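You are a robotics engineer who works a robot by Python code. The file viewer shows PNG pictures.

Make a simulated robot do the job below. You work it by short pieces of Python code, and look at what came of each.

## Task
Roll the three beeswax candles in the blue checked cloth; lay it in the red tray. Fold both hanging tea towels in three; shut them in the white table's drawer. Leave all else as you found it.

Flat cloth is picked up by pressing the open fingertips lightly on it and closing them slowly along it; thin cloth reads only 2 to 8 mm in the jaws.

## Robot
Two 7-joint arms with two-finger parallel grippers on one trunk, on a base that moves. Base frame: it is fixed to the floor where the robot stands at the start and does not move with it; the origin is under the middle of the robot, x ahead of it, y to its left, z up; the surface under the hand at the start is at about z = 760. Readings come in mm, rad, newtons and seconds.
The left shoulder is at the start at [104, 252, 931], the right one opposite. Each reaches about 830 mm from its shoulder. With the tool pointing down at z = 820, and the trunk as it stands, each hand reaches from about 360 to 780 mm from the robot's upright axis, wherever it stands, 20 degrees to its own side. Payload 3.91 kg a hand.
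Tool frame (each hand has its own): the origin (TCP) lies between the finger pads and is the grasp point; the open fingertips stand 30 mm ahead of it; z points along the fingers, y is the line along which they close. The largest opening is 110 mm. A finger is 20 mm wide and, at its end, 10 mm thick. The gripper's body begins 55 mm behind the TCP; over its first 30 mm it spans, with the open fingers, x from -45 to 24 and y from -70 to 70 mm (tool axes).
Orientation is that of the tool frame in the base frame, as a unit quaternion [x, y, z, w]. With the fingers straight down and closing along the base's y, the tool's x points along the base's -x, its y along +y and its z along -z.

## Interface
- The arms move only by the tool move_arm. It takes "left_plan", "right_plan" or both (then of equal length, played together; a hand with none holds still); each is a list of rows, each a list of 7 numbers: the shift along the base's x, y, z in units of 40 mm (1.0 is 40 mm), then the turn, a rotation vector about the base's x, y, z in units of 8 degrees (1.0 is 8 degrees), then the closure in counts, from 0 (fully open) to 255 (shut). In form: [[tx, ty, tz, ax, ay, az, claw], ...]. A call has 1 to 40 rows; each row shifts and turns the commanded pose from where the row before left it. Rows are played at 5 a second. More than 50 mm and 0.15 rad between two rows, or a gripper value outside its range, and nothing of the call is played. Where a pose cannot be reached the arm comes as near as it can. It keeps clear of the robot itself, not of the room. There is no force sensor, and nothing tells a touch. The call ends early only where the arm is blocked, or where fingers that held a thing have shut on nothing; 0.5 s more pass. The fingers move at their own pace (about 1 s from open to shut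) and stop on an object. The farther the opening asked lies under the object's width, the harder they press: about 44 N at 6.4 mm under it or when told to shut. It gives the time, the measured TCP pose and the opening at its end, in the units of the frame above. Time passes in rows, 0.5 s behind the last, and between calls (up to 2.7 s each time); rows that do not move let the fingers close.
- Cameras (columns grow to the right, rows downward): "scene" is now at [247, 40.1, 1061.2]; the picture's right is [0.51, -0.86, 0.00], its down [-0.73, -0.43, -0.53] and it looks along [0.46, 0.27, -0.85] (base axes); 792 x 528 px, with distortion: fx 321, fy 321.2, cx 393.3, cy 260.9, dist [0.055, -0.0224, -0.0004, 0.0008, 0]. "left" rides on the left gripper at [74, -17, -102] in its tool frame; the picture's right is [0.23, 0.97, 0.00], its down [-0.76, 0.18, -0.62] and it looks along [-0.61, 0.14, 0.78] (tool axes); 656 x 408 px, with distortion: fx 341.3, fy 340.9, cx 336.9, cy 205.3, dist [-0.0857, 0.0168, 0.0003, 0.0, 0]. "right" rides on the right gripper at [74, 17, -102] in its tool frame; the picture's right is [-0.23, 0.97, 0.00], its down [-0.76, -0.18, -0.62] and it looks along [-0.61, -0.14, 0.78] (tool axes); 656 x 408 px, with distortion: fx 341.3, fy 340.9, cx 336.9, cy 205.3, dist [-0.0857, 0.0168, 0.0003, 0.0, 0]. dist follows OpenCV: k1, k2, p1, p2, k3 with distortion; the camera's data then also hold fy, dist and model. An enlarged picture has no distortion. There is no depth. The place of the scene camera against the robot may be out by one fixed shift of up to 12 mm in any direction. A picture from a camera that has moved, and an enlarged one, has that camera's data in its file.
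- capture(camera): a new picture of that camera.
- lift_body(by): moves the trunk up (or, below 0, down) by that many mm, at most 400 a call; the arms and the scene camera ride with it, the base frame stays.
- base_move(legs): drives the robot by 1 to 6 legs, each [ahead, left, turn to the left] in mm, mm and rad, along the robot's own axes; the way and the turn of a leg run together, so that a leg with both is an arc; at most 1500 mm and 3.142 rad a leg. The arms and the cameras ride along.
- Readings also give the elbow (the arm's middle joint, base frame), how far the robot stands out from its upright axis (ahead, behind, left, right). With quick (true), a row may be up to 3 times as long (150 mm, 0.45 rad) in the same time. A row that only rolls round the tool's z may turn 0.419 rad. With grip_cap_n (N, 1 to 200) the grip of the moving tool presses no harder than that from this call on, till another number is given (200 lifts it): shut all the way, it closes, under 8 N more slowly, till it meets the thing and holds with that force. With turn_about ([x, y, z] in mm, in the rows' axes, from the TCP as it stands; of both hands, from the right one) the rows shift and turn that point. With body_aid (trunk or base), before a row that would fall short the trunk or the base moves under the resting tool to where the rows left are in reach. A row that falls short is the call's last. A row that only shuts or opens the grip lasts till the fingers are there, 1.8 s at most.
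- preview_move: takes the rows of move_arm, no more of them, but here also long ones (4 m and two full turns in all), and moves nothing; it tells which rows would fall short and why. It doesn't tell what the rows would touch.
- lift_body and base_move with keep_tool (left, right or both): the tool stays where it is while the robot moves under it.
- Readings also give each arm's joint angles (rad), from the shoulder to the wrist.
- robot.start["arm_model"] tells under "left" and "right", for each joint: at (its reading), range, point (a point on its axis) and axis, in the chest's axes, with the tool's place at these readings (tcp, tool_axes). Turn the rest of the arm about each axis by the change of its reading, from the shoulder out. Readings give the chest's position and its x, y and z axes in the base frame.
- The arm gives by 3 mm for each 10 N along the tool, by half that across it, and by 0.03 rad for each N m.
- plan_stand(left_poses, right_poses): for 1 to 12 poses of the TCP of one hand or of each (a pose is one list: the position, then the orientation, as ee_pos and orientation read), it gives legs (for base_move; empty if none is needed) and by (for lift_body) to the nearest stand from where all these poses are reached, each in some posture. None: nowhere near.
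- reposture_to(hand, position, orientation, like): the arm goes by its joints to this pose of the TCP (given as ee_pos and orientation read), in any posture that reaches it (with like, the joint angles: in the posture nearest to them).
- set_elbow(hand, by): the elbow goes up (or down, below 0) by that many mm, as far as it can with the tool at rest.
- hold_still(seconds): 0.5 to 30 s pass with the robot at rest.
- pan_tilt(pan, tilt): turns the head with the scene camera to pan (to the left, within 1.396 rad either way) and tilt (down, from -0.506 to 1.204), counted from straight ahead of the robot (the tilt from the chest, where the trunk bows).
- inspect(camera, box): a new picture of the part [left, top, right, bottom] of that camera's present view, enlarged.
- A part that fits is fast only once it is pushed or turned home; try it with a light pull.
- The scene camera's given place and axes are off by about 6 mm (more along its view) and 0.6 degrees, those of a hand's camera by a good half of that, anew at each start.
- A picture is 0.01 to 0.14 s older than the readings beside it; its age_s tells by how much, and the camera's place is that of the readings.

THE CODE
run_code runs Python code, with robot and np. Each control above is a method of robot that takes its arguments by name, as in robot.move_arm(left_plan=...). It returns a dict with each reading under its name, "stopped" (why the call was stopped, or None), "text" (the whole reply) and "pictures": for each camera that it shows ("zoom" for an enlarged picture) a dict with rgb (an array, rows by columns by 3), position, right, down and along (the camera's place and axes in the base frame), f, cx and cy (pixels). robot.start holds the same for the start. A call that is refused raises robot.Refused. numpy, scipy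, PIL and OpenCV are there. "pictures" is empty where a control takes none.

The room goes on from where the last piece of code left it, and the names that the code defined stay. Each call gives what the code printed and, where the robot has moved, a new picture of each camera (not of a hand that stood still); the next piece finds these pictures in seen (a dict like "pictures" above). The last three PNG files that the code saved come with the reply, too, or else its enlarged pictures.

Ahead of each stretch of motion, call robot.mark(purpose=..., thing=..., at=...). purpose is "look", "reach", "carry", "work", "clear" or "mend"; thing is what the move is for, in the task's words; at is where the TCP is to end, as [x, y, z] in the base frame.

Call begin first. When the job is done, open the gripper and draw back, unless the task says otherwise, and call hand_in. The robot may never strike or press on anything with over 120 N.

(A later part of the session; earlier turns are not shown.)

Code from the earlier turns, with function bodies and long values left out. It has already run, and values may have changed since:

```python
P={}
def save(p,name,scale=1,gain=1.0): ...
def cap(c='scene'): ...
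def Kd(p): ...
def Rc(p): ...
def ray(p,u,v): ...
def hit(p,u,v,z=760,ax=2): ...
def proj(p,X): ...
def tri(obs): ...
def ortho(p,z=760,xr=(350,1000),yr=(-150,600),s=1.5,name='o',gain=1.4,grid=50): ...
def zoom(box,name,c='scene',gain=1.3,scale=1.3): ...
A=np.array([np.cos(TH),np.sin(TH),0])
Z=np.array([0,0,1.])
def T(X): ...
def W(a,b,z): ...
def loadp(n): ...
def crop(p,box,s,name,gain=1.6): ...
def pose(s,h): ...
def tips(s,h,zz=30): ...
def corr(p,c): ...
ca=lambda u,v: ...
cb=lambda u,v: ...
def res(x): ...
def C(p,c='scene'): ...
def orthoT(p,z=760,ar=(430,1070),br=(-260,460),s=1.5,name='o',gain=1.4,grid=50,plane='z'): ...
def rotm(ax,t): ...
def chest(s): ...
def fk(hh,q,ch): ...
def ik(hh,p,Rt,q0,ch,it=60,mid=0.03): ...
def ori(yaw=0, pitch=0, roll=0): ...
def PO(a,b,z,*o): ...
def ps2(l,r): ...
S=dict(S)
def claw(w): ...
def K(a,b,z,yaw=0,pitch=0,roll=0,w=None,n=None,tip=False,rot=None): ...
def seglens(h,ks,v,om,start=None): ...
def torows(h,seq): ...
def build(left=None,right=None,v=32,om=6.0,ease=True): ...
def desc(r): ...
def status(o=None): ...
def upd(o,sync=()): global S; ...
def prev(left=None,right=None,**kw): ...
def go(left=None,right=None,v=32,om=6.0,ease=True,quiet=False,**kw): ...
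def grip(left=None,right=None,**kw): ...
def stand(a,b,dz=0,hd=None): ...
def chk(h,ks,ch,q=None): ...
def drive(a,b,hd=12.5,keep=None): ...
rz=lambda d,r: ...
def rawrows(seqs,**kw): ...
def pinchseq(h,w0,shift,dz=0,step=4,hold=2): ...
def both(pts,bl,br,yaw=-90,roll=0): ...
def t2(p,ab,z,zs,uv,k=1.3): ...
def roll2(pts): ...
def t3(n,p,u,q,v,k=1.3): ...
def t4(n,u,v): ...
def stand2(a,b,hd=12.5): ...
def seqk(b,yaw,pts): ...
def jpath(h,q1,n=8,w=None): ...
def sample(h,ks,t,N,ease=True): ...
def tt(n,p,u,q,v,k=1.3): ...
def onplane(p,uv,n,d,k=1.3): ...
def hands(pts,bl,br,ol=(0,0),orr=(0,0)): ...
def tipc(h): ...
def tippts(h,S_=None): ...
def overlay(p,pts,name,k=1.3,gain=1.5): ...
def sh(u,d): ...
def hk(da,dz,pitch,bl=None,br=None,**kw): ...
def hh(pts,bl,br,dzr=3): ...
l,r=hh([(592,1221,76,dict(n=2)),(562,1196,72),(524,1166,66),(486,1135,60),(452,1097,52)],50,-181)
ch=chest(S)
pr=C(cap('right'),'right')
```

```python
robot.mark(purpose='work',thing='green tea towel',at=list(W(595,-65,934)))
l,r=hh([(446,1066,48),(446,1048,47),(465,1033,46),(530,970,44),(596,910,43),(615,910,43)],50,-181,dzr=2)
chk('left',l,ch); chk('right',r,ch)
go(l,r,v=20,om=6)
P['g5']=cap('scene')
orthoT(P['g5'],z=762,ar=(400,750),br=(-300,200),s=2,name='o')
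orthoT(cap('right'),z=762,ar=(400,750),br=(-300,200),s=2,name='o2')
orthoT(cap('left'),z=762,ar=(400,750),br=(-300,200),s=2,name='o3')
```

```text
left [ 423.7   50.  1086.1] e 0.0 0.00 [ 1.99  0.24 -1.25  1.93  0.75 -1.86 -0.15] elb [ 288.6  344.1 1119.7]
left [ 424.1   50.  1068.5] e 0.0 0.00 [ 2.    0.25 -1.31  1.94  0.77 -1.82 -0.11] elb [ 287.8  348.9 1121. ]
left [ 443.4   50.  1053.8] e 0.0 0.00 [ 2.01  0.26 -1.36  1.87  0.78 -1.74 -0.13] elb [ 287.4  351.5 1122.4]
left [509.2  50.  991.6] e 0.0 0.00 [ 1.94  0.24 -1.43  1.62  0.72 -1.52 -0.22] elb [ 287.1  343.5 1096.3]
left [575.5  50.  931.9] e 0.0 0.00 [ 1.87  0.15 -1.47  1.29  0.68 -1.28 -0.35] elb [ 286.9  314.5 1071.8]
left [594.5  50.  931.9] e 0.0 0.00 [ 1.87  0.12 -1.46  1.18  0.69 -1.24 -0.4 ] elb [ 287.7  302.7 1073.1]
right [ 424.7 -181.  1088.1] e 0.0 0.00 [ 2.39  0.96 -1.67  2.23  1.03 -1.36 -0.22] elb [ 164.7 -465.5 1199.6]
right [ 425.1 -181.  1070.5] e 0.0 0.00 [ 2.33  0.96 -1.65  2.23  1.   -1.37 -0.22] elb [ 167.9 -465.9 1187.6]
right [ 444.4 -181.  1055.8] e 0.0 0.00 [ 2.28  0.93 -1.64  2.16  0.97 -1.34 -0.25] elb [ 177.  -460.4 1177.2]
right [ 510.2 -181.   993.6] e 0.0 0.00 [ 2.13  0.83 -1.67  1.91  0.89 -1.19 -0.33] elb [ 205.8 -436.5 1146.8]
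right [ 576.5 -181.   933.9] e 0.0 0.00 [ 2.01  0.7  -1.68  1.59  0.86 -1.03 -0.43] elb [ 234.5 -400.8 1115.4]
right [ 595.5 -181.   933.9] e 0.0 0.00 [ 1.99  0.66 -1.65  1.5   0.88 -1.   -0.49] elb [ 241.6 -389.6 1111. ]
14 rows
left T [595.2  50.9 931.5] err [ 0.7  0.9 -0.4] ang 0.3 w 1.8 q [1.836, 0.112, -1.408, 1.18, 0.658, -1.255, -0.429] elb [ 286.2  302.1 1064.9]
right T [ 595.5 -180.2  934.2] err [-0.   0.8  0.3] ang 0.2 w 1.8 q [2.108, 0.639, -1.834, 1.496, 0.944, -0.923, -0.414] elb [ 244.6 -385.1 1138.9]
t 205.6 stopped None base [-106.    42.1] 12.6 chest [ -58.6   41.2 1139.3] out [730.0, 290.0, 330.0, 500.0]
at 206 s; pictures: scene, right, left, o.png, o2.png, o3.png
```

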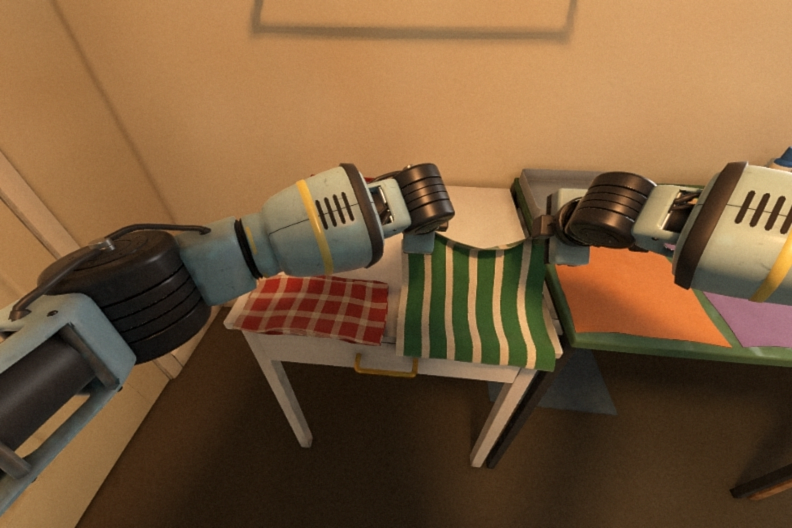

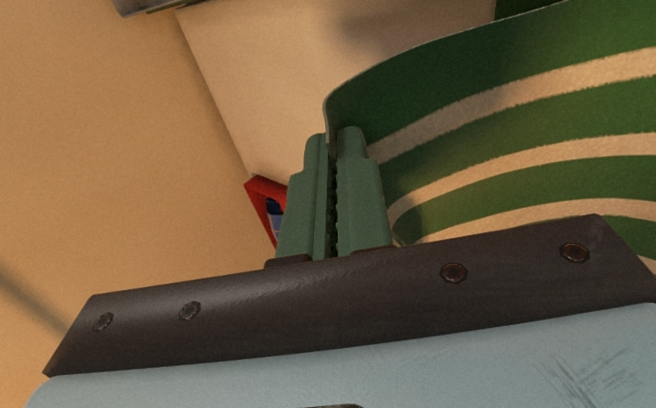

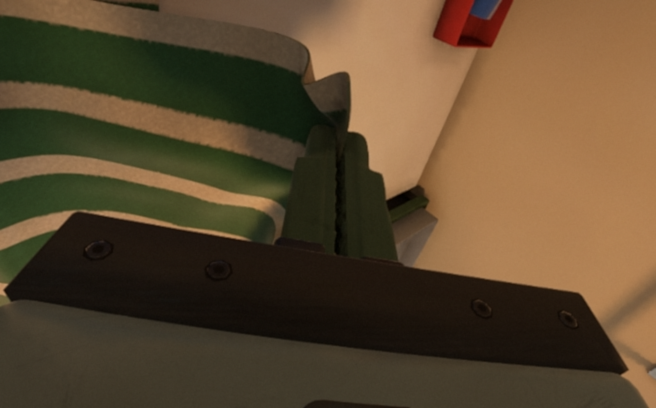

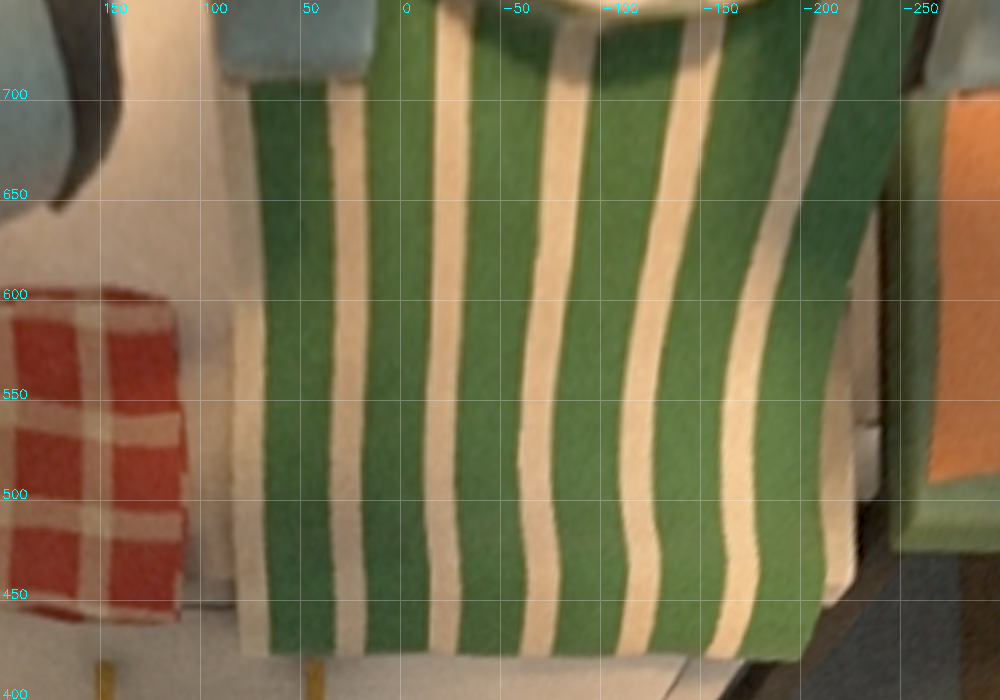

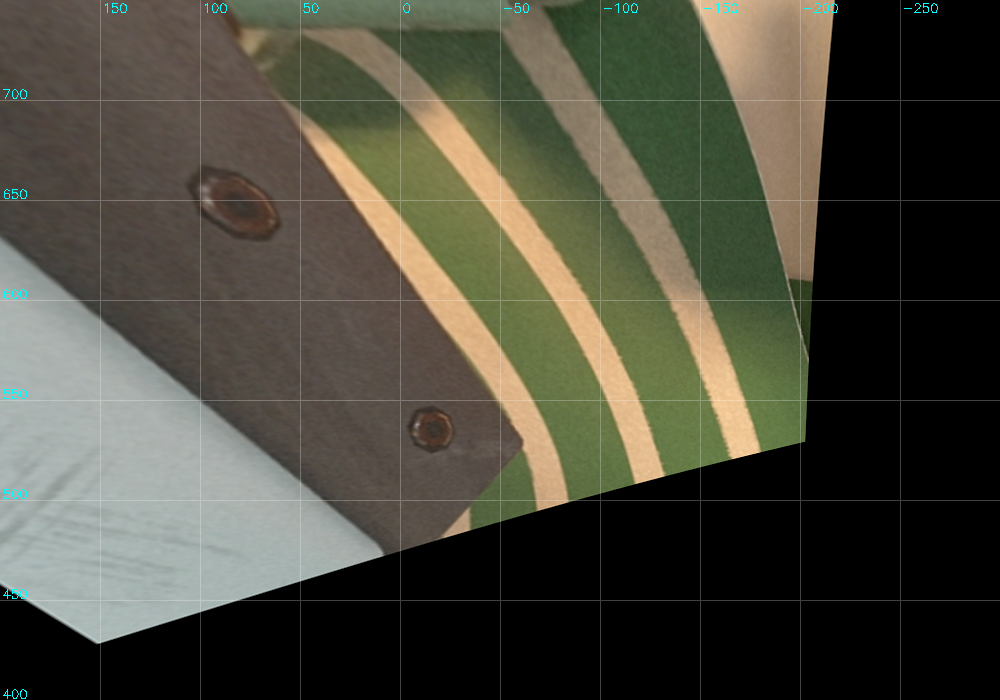

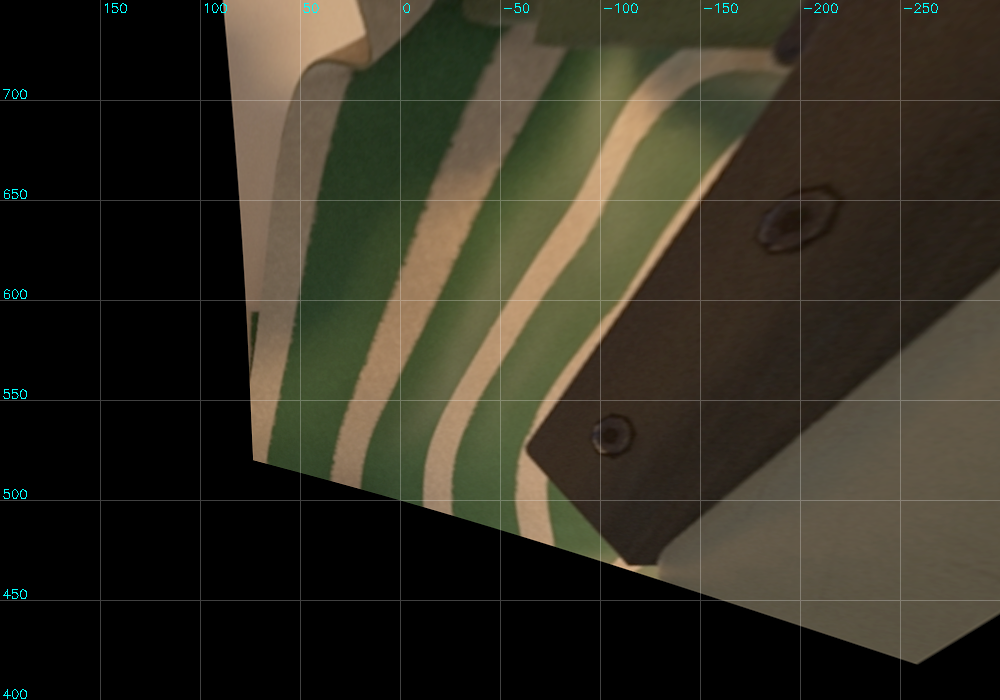

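```python
l,r=hh([(648,938,46)],50,-181,dzr=2)
chk('left',l,ch); chk('right',r,ch)
go(l,r,v=14,om=6)
P['g6']=cap('scene')
orthoT(P['g6'],z=762,ar=(400,750),br=(-300,200),s=2,name='o')
P['z1']=zoom([350,250,600,400],'z1',gain=1.6)
```

```text
left [626.4  50.  958.8] e 0.0 0.00 [ 1.88  0.06 -1.39  1.04  0.66 -1.19 -0.5 ] elb [ 288.7  284.  1079.4]
right [ 627.4 -181.   960.8] e 0.0 0.00 [ 2.11  0.59 -1.78  1.37  0.96 -0.9  -0.5 ] elb [ 252.6 -371.7 1139.6]
3 rows
left T [626.2  49.7 958.2] err [-0.2 -0.3 -0.6] ang 0.2 w 1.8 q [1.878, 0.058, -1.391, 1.038, 0.648, -1.19, -0.494] elb [ 288.2  283.2 1078.9]
right T [ 627.3 -180.5  960.6] err [-0.1  0.5 -0.2] ang 0.2 w 1.8 q [2.121, 0.588, -1.805, 1.374, 0.963, -0.892, -0.483] elb [ 252.8 -370.7 1144.1]
t 207.1 stopped None base [-106.    42.1] 12.6 chest [ -58.6   41.2 1139.3] out [760.0, 290.0, 310.0, 490.0]
at 208 s; pictures: scene, right, left, o.png, z1.png
```

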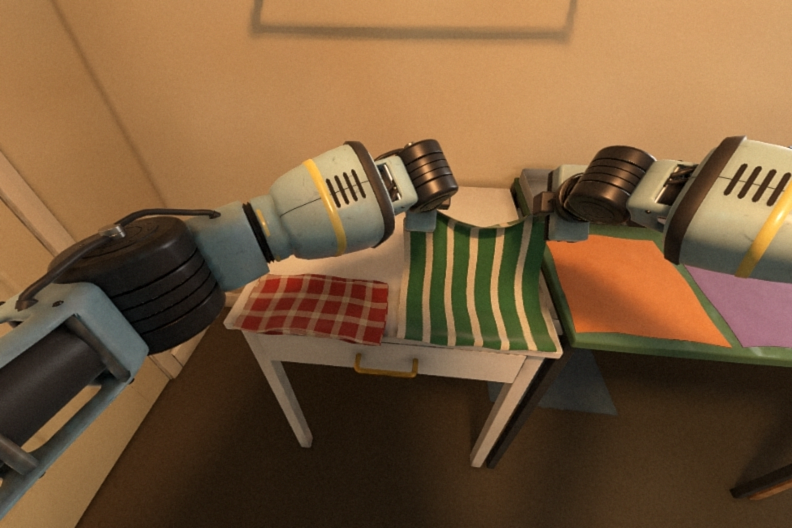

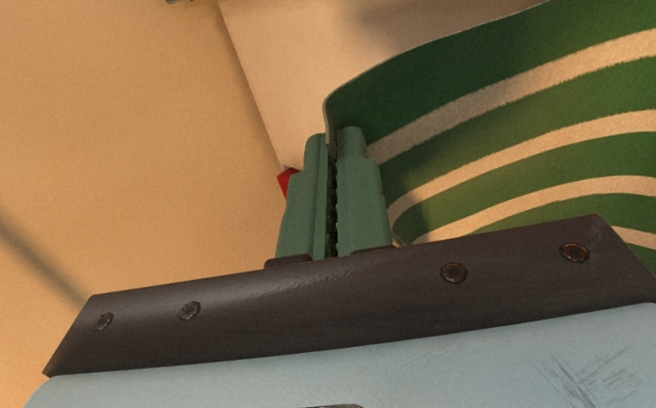

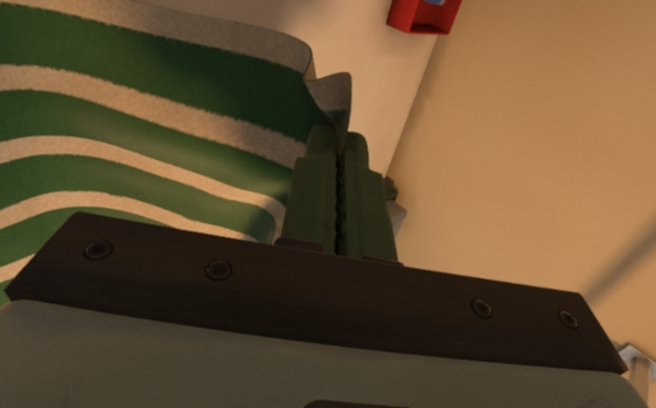

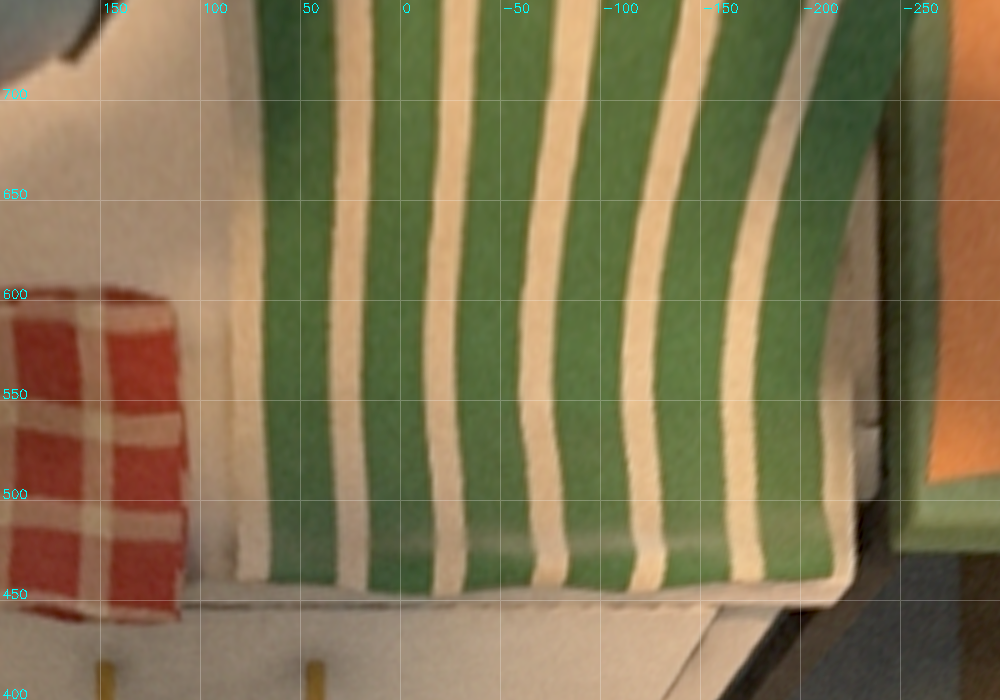

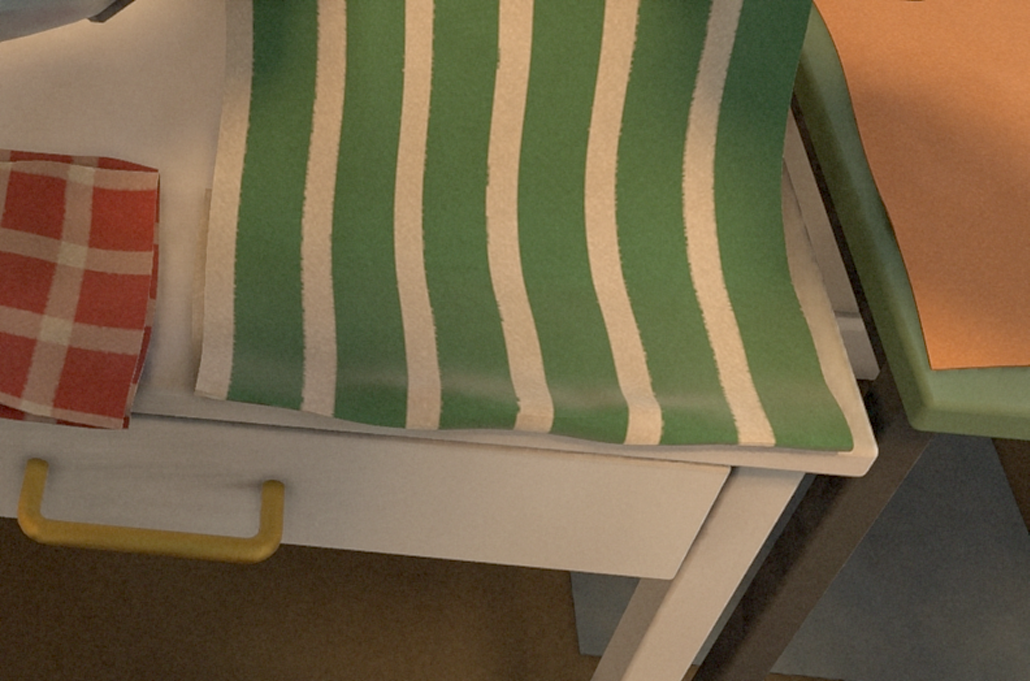

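```python
print(T(onplane(P['z1'],(207,189),Z,761)).round())
robot.mark(purpose='work',thing='green tea towel',at=list(W(460,-65,803)))
l,r=hh([(612,892,44),(574,856,48),(523,815,56),(486,789,62)],50,-181,dzr=1)
chk('left',l,ch); chk('right',r,ch)
go(l,r,v=18,om=6)
P['g7']=cap('scene')
orthoT(P['g7'],z=768,ar=(400,750),br=(-300,200),s=2,name='o')
```

```text
[588.  86. 761.]
left [591.2  50.  913.6] e 0.0 0.00 [ 1.8   0.12 -1.42  1.2   0.6  -1.24 -0.4 ] elb [ 283.4  303.7 1052.2]
left [551.7  50.  876.1] e 0.0 0.00 [ 1.72  0.19 -1.49  1.4   0.44 -1.27 -0.22] elb [ 273.9  326.  1024. ]
left [498.1  50.  831.8] e 0.0 0.00 [ 1.6   0.24 -1.59  1.59  0.15 -1.35 -0.01] elb [256.2 343.  986.2]
left [459.5  50.  803.1] e 0.0 0.00 [ 1.51  0.25 -1.67  1.66 -0.08 -1.42  0.1 ] elb [239.7 347.2 957.3]
right [ 592.2 -181.   914.6] e 0.0 0.00 [ 2.04  0.65 -1.8   1.51  0.86 -0.92 -0.38] elb [ 242.7 -388.6 1121.1]
right [ 552.7 -181.   877.1] e 0.0 0.00 [ 1.94  0.73 -1.8   1.69  0.58 -0.95 -0.18] elb [ 225.6 -410.4 1094.3]
right [ 499.1 -181.   832.8] e 0.0 0.00 [ 1.76  0.81 -1.79  1.87  0.16 -1.04  0.07] elb [ 199.2 -430.7 1051.5]
right [ 460.5 -181.   804.1] e 0.0 0.00 [ 1.61  0.84 -1.79  1.95 -0.13 -1.12  0.2 ] elb [ 178.  -438.6 1018.8]
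13 rows
left T [459.   49.7 802.5] err [-0.5 -0.3 -0.6] ang 0.3 w 1.8 q [1.527, 0.246, -1.691, 1.662, -0.061, -1.421, 0.127] elb [242.7 345.7 961.9]
right T [ 460.3 -180.5  804.5] err [-0.2  0.5  0.4] ang 0.2 w 1.8 q [1.679, 0.827, -1.881, 1.951, -0.126, -1.126, 0.265] elb [ 187.1 -435.9 1032.3]
t 210.7 stopped None base [-106.    42.1] 12.6 chest [ -58.5   41.2 1139. ] out [600.0, 290.0, 360.0, 550.0]
at 211 s; pictures: scene, right, left, o.png
```

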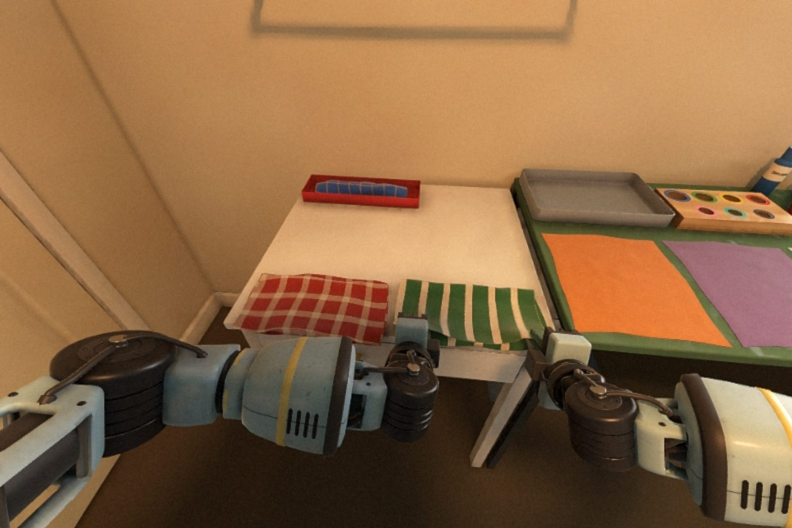

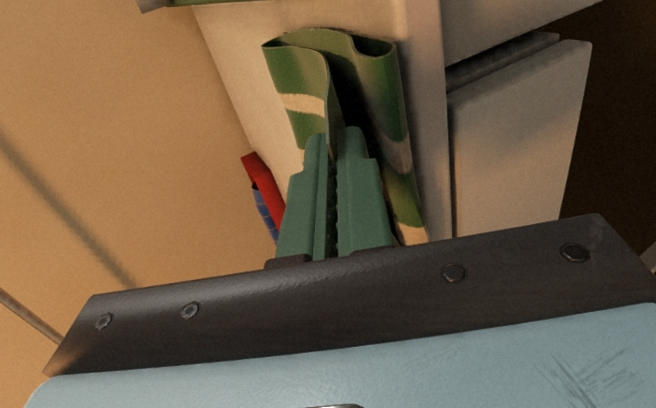

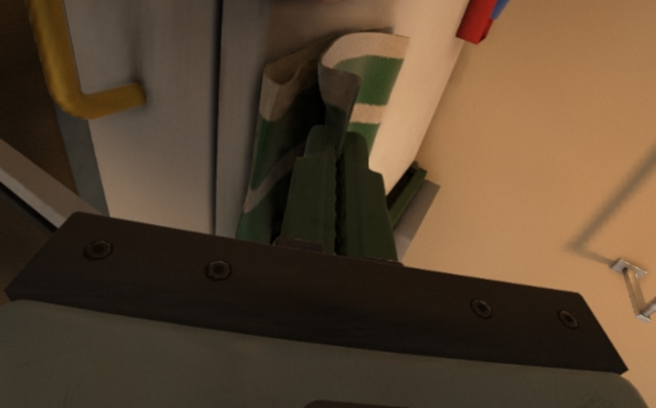

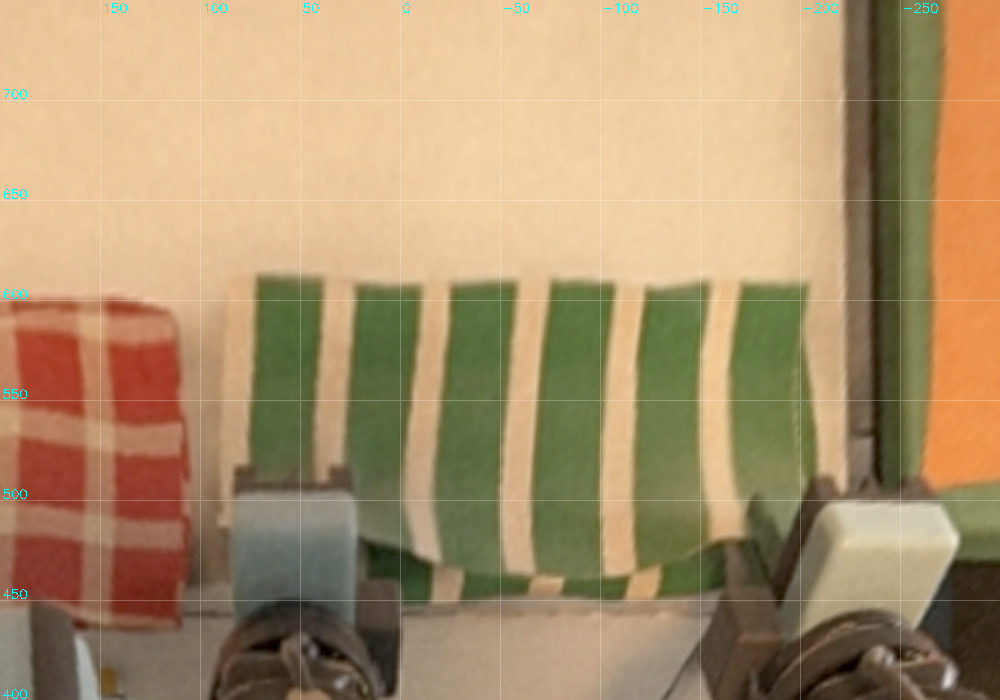

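```python
P['hr']=zoom([240,0,480,150],'z1',c='right',gain=2.0)
P['hl']=zoom([190,0,430,150],'z2',c='left',gain=2.3)
P['hs']=zoom([380,270,570,380],'z3',gain=1.6)
```

```text
at 211 s; pictures: z1.png, z2.png, z3.png
```

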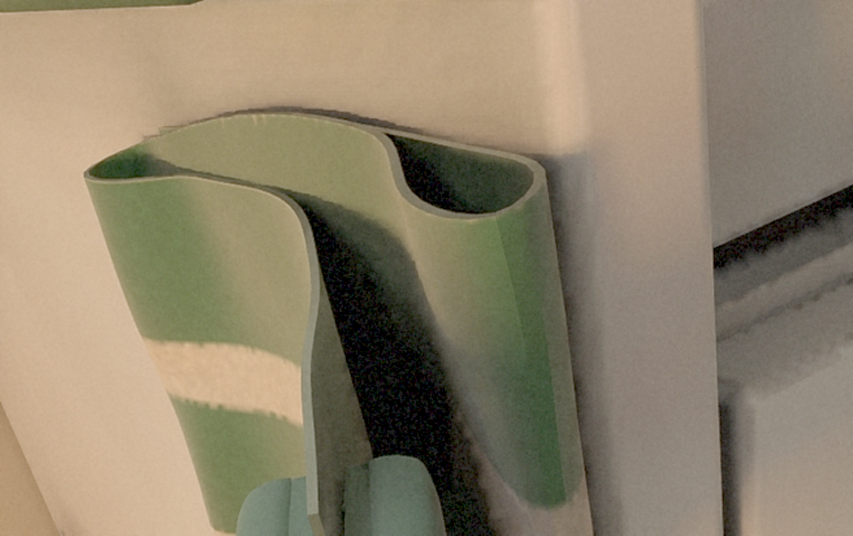

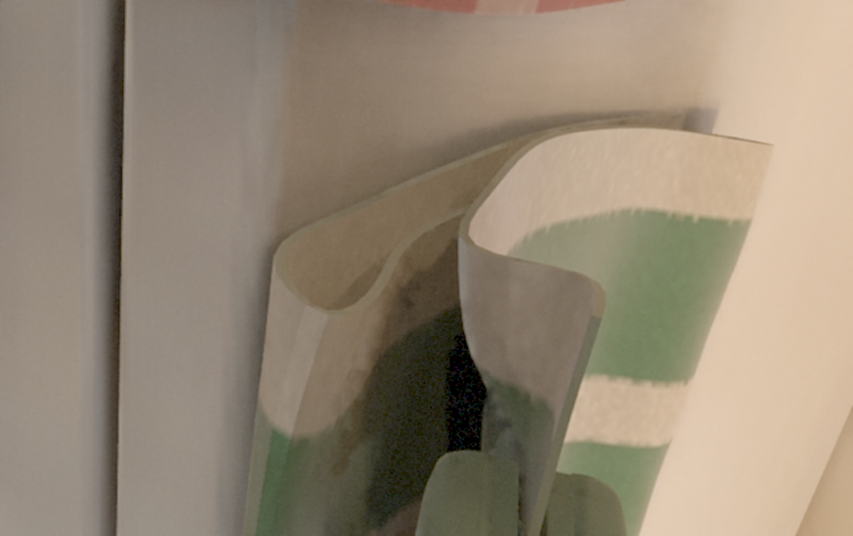

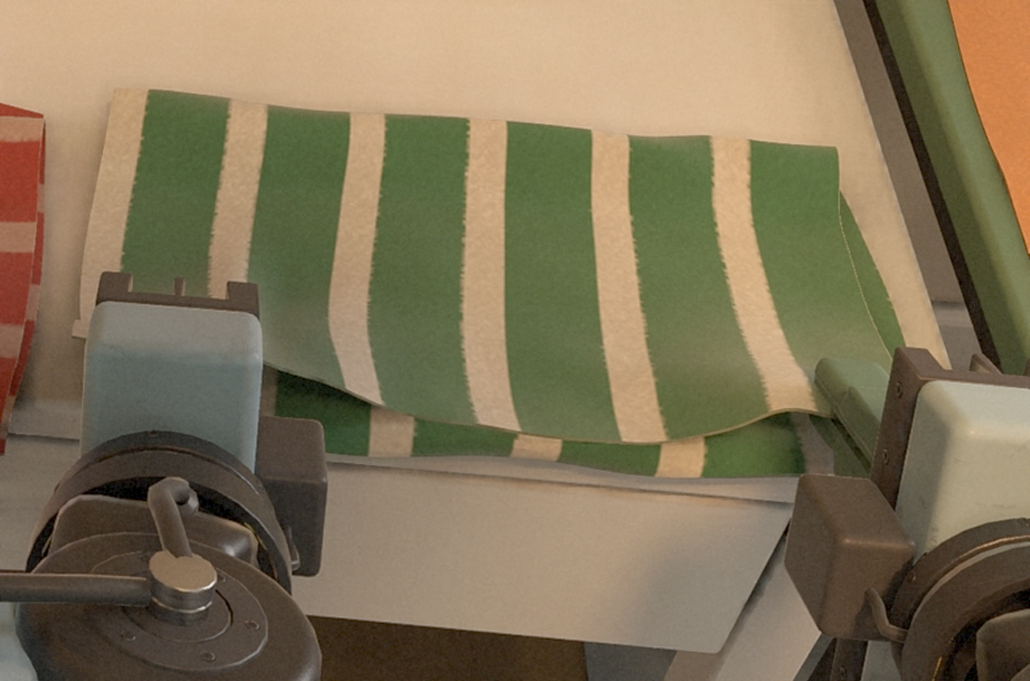

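```python
l=[K(490,50,769,-90,60,tip=True,n=4)]; r=[K(491,-181,772,90,60,tip=True,n=4)]
go(l,r)
P['hr']=zoom([240,0,480,180],'z1',c='right',gain=2.0)
P['hl']=zoom([190,0,430,180],'z2',c='left',gain=2.3)
```

```text
4 rows
left T [464.6  50.3 784.5] err [0.6 0.3 0.5] ang 0.4 w 1.8 q [1.522, 0.234, -1.705, 1.604, -0.033, -1.372, 0.141] elb [241.9 341.6 959.9]
right T [ 464.5 -180.8  787. ] err [-0.5  0.2  0. ] ang 0.2 w 1.8 q [1.681, 0.801, -1.909, 1.897, -0.105, -1.093, 0.281] elb [ 191.6 -429.8 1030. ]
t 211.8 stopped None base [-106.    42.1] 12.6 chest [ -58.7   41.1 1139.3] out [600.0, 290.0, 360.0, 540.0]
at 212 s; pictures: scene, right, left, z1.png, z2.png
```

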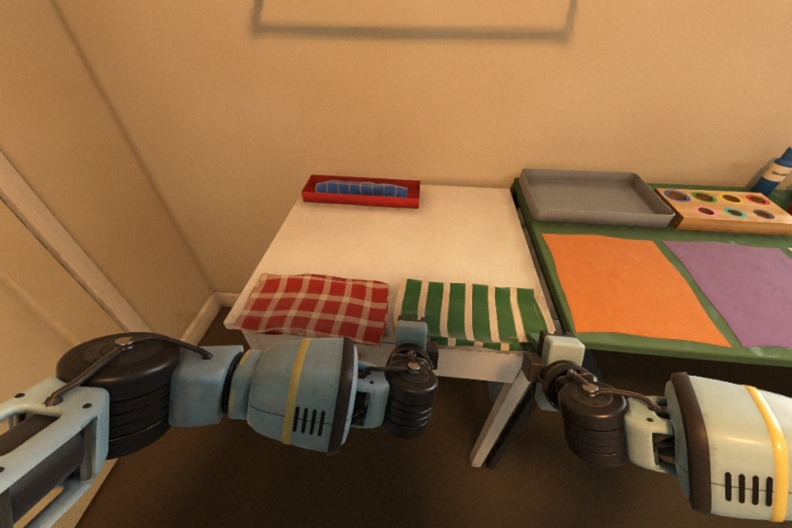

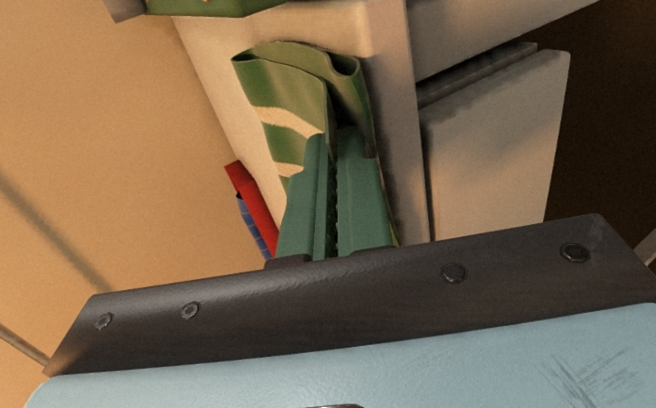

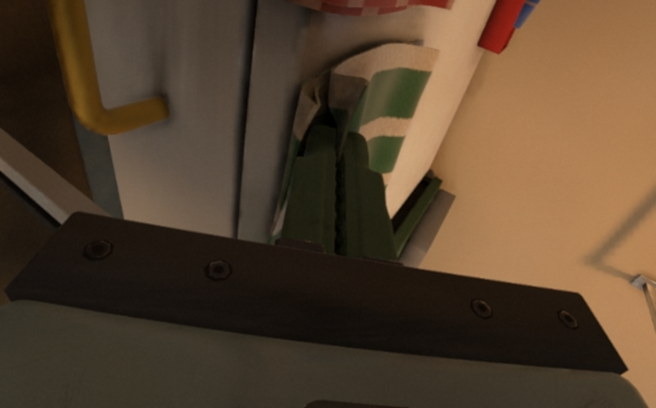

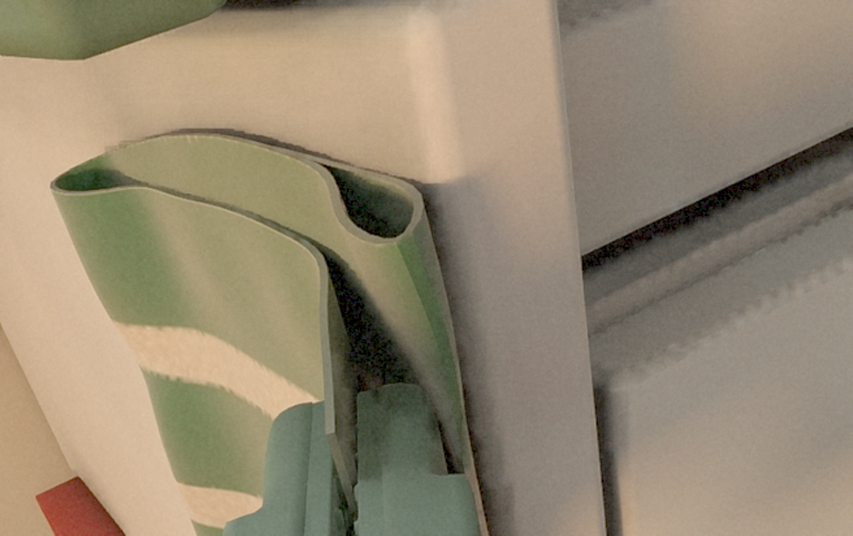

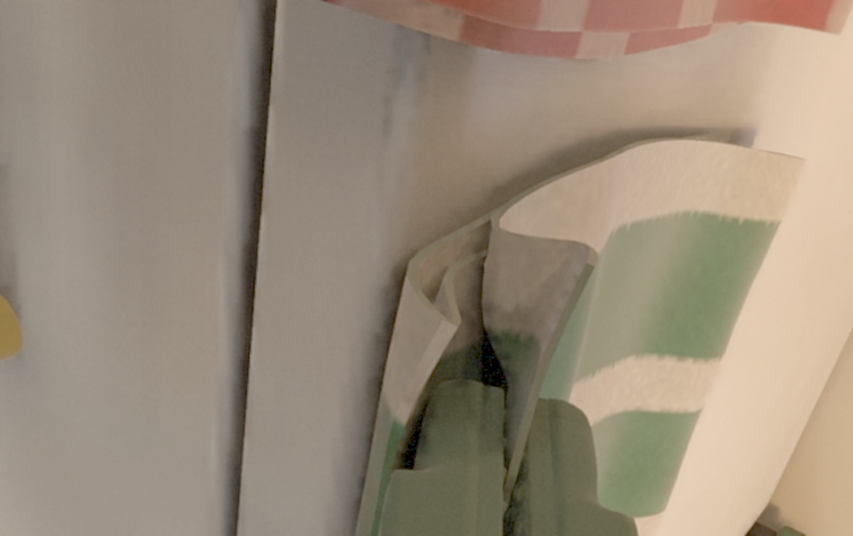

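```python
l=[K(489,50,766.5,-90,60,tip=True,n=2),K(470,50,766.5,-90,60,tip=True,n=5)]
r=[K(490,-181,769,90,60,tip=True,n=2),K(471,-181,769,90,60,tip=True,n=5)]
go(l,r)
P['hr']=zoom([240,0,480,180],'z1',c='right',gain=2.0)
P['hl']=zoom([190,0,430,180],'z2',c='left',gain=2.3)
orthoT(cap('scene'),z=768,ar=(400,750),br=(-300,200),s=2,name='o')
```

```text
7 rows
left T [444.6  50.5 782. ] err [0.5 0.5 0.5] ang 0.4 w 1.8 q [1.499, 0.244, -1.712, 1.662, -0.059, -1.424, 0.15] elb [237.5 345.8 954.2]
right T [ 445.1 -180.9  784.5] err [0.1 0.1 0.5] ang 0.2 w 1.8 q [1.653, 0.824, -1.909, 1.955, -0.136, -1.136, 0.288] elb [ 184.  -435.1 1026. ]
t 214.2 stopped None base [-106.    42.1] 12.6 chest [ -58.7   41.1 1139.2] out [580.0, 290.0, 360.0, 550.0]
at 214 s; pictures: scene, right, left, z1.png, z2.png, o.png
```

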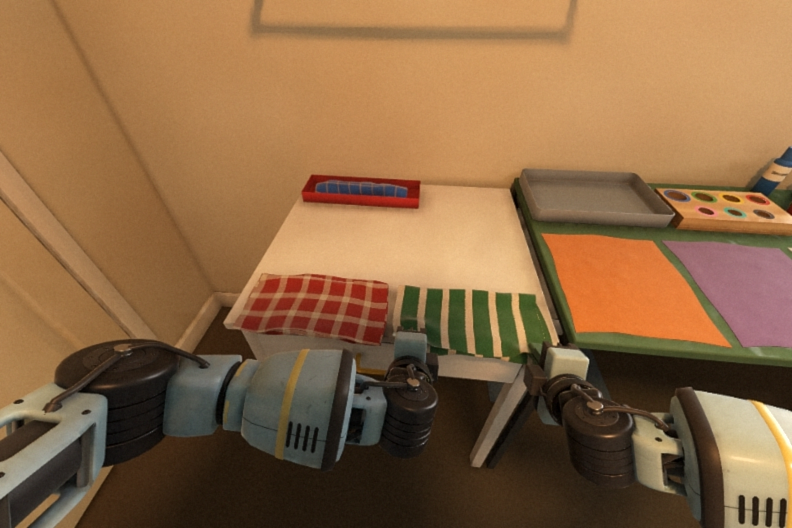

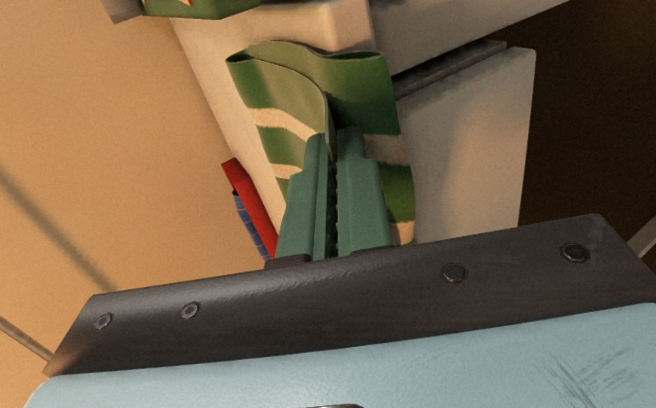

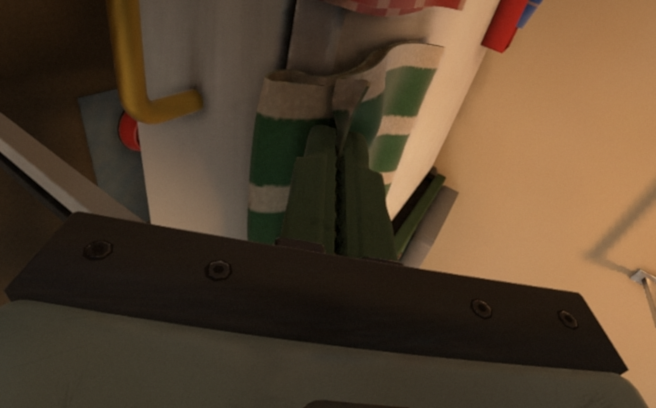

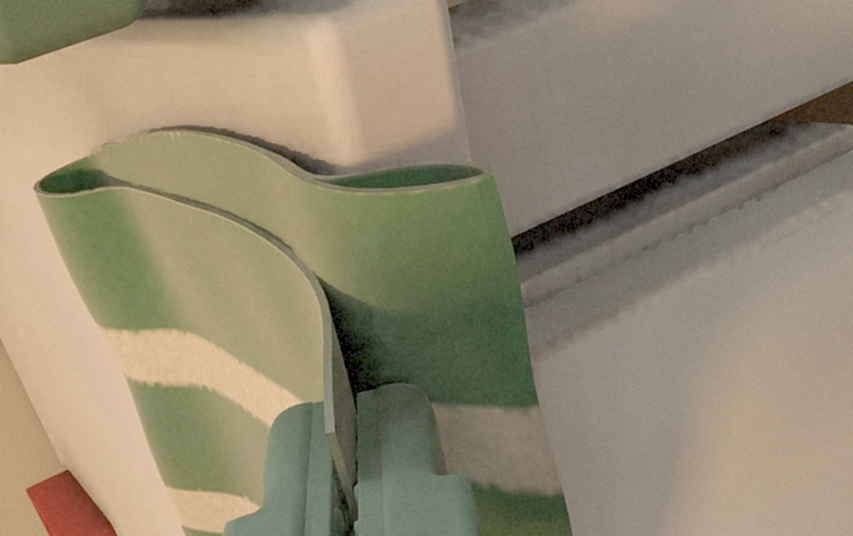

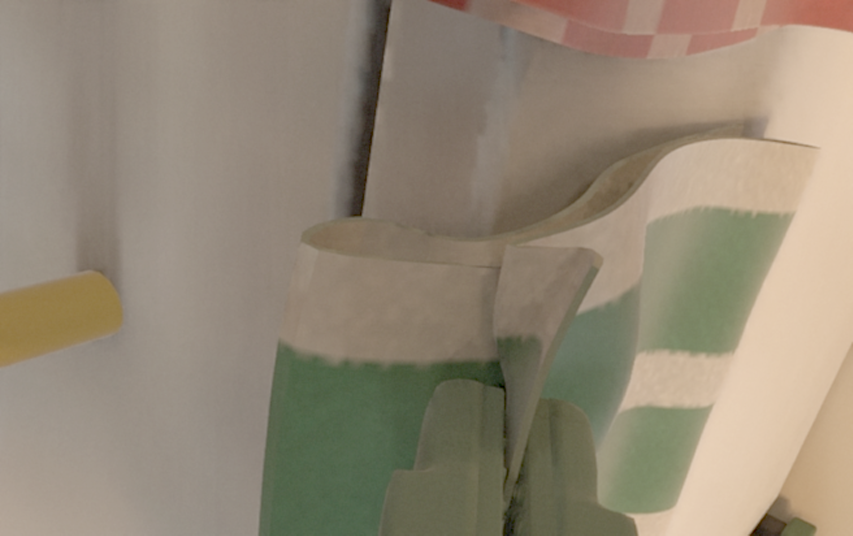

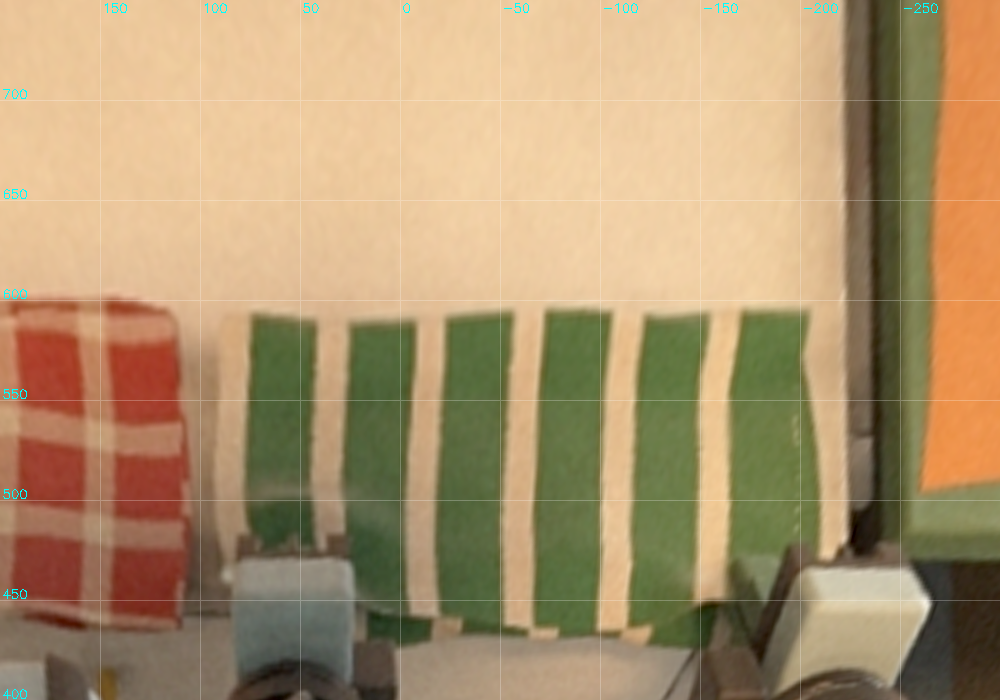

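```python
P['hl0']=zoom([70,0,250,140],'z3',c='left',gain=2.0)
l,r=hh([(467,773,62,dict(n=2)),(461,774,63,dict(n=2))],50,-181,dzr=2)
go(l,r)
robot.mark(purpose='clear',thing='green tea towel',at=list(W(390,-65,815)))
l,r=hh([(460,778,65,dict(w=16,n=3)),(431,787,67),(415,808,70,dict(w=30))],50,-181,dzr=2)
go(l,r,v=16)
P['g8']=cap('scene')
orthoT(P['g8'],z=768,ar=(400,700),br=(-260,440),s=1.6,name='o')
```

```text
4 rows
left T [436.   50.1 787.9] err [1.7 0.1 0.3] ang 0.3 w 1.8 q [1.491, 0.246, -1.73, 1.695, -0.12, -1.47, 0.168] elb [235.5 346.1 950.9]
right T [ 435.8 -180.8  789.2] err [ 0.5  0.2 -0.4] ang 0.2 w 1.8 q [1.627, 0.838, -1.906, 1.99, -0.213, -1.178, 0.316] elb [ 178.2 -438.9 1021. ]
t 215.6 stopped None base [-106.    42.1] 12.6 chest [ -58.5   41.  1139.2] out [580.0, 290.0, 360.0, 550.0]
7 rows
left T [387.9  50.4 818.7] err [1.1 0.4 0.4] ang 0.2 w 30.2 q [1.477, 0.26, -1.791, 1.874, -0.276, -1.663, 0.195] elb [231.5 351.2 946.7]
right T [ 388.1 -180.8  821. ] err [0.3 0.2 0.7] ang 0.1 w 29.9 q [1.585, 0.906, -1.937, 2.176, -0.403, -1.353, 0.337] elb [ 159.4 -454.3 1020. ]
t 217.5 stopped None base [-106.    42.1] 12.6 chest [ -58.7   41.2 1139.8] out [530.0, 290.0, 370.0, 570.0]
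at 218 s; pictures: scene, right, left, z3.png, o.png
```

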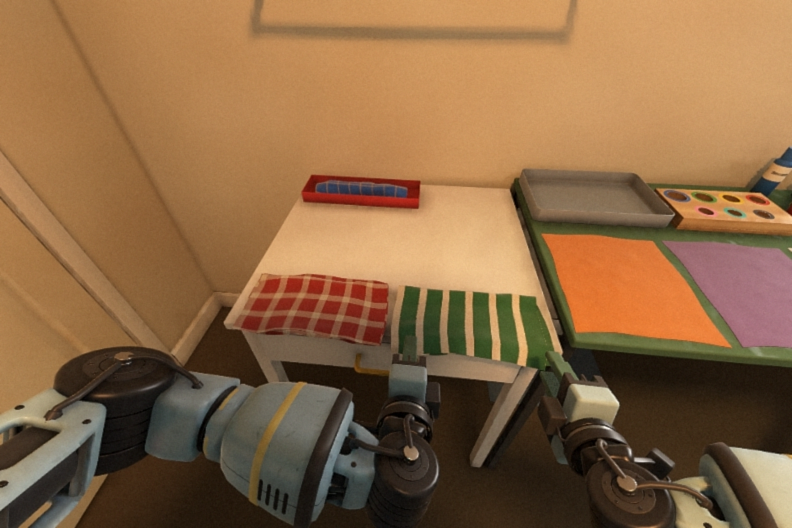

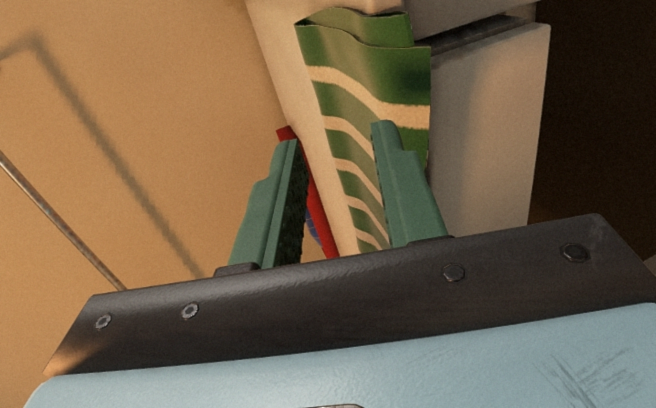

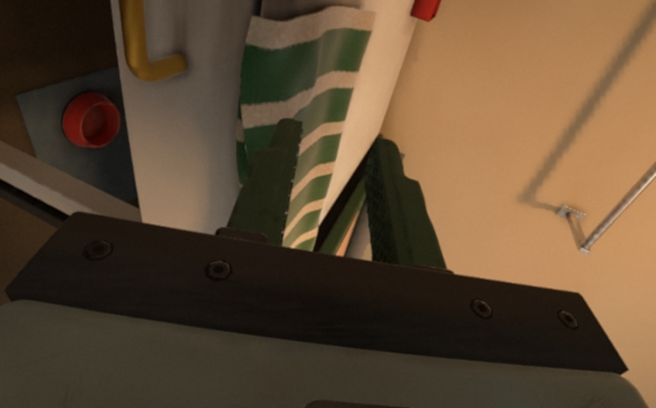

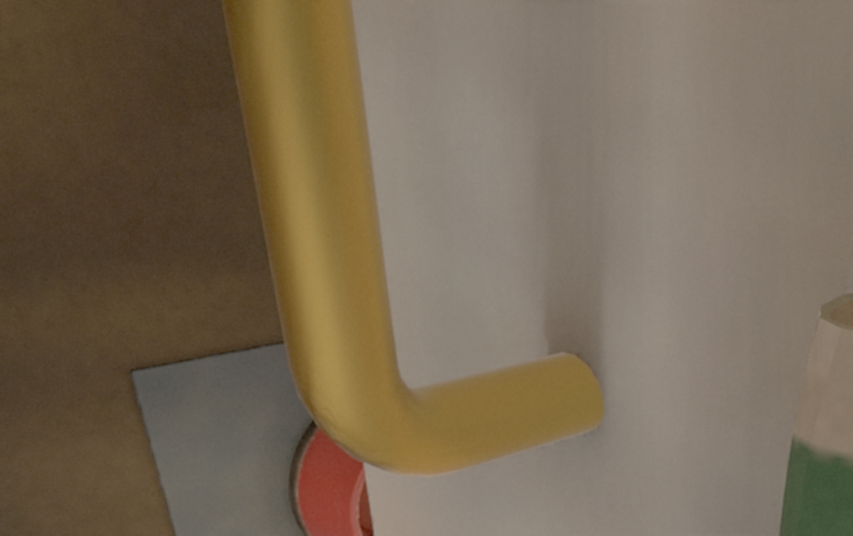

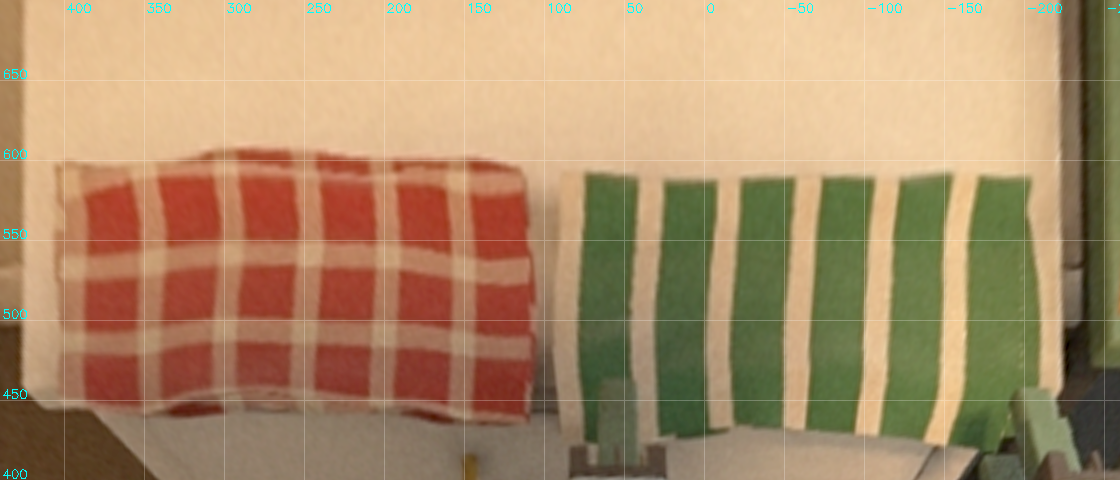

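```python
P['hl1']=zoom([90,0,270,112],'z1',c='left',gain=2.0)
P['hr1']=zoom([380,0,600,140],'z2',c='right',gain=2.0)
tt('post base',P['z1'],(273,489),P['hl0'],(578,393))
tt('corner',P['z1'],(264,547),P['hl0'],(368,425))
```

```text
post base [464.6  41.5 680.7] [4.8, 16.1]
corner [434.1  43.4 677.5] [3.8, 15.3]
at 218 s; pictures: z1.png, z2.png
```

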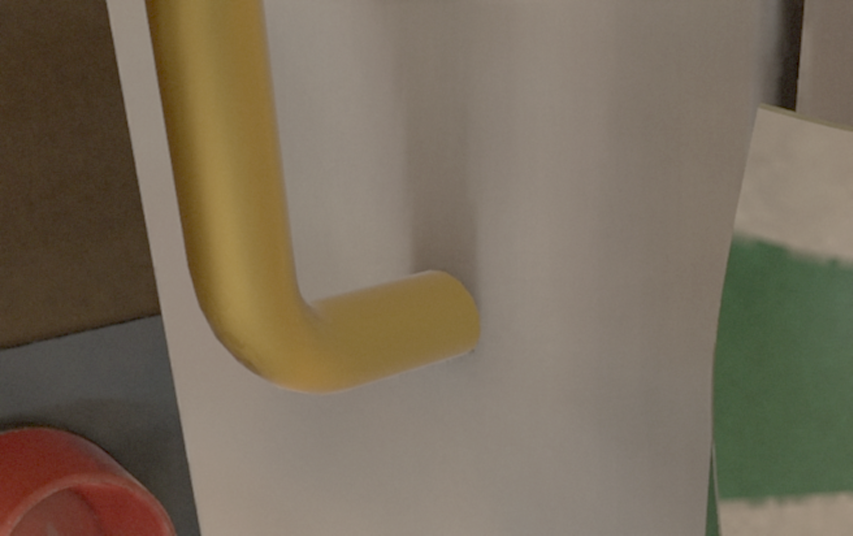

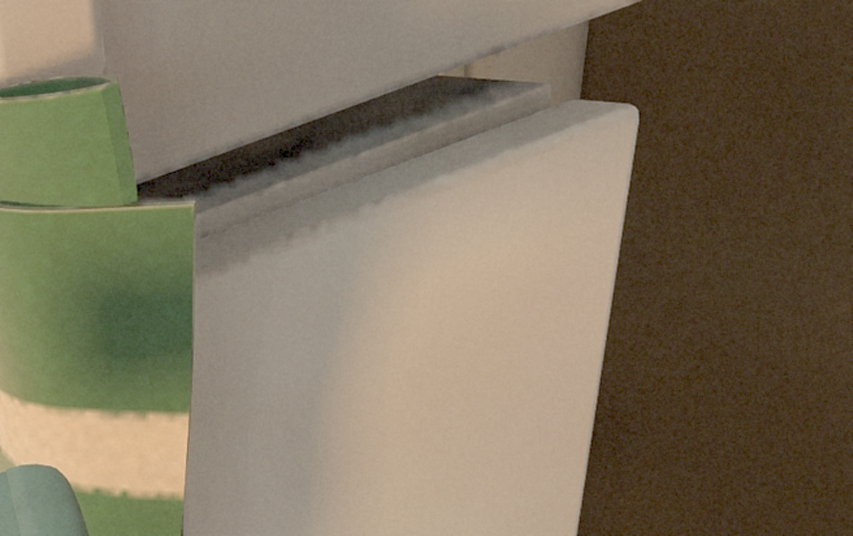

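```python
tt('post base',P['hl1'],(450,312),P['hl0'],(578,393))
tt('corner',P['hl1'],(268,342),P['hl0'],(368,425))
for z_ in (672,680,688):
    print(z_,[T(onplane(P['z1'],uv,Z,z_)).round() for uv in ((273,489),(37,468),(264,547),(35,522),(150,540))])
for a_ in (468,475):
    print(a_,[T(onplane(P['z1'],uv,A,a_)).round() for uv in ((729,467),(672,578),(400,553))])
```

```text
post base [468.7  41.9 680.1] [1.2, 1.1]
corner [435.7  44.  679.4] [1.1, 1.1]
672 [array([466.,  40., 672.]), array([466., 162., 672.]), array([434.,  43., 672.]), array([436., 158., 672.]), array([432., 100., 672.])]
680 [array([462.,  40., 680.]), array([462., 161., 680.]), array([430.,  43., 680.]), array([432., 157., 680.]), array([428.,  99., 680.])]
688 [array([457.,  40., 688.]), array([457., 160., 688.]), array([426.,  43., 688.]), array([428., 155., 688.]), array([424.,  98., 688.])]
468 [array([ 468., -173.,  727.]), array([ 468., -174.,  616.]), array([468., -31., 616.])]
475 [array([ 475., -177.,  716.]), array([ 475., -178.,  603.]), array([475., -32., 602.])]
at 218 s; pictures: none, as the robot has not moved
```

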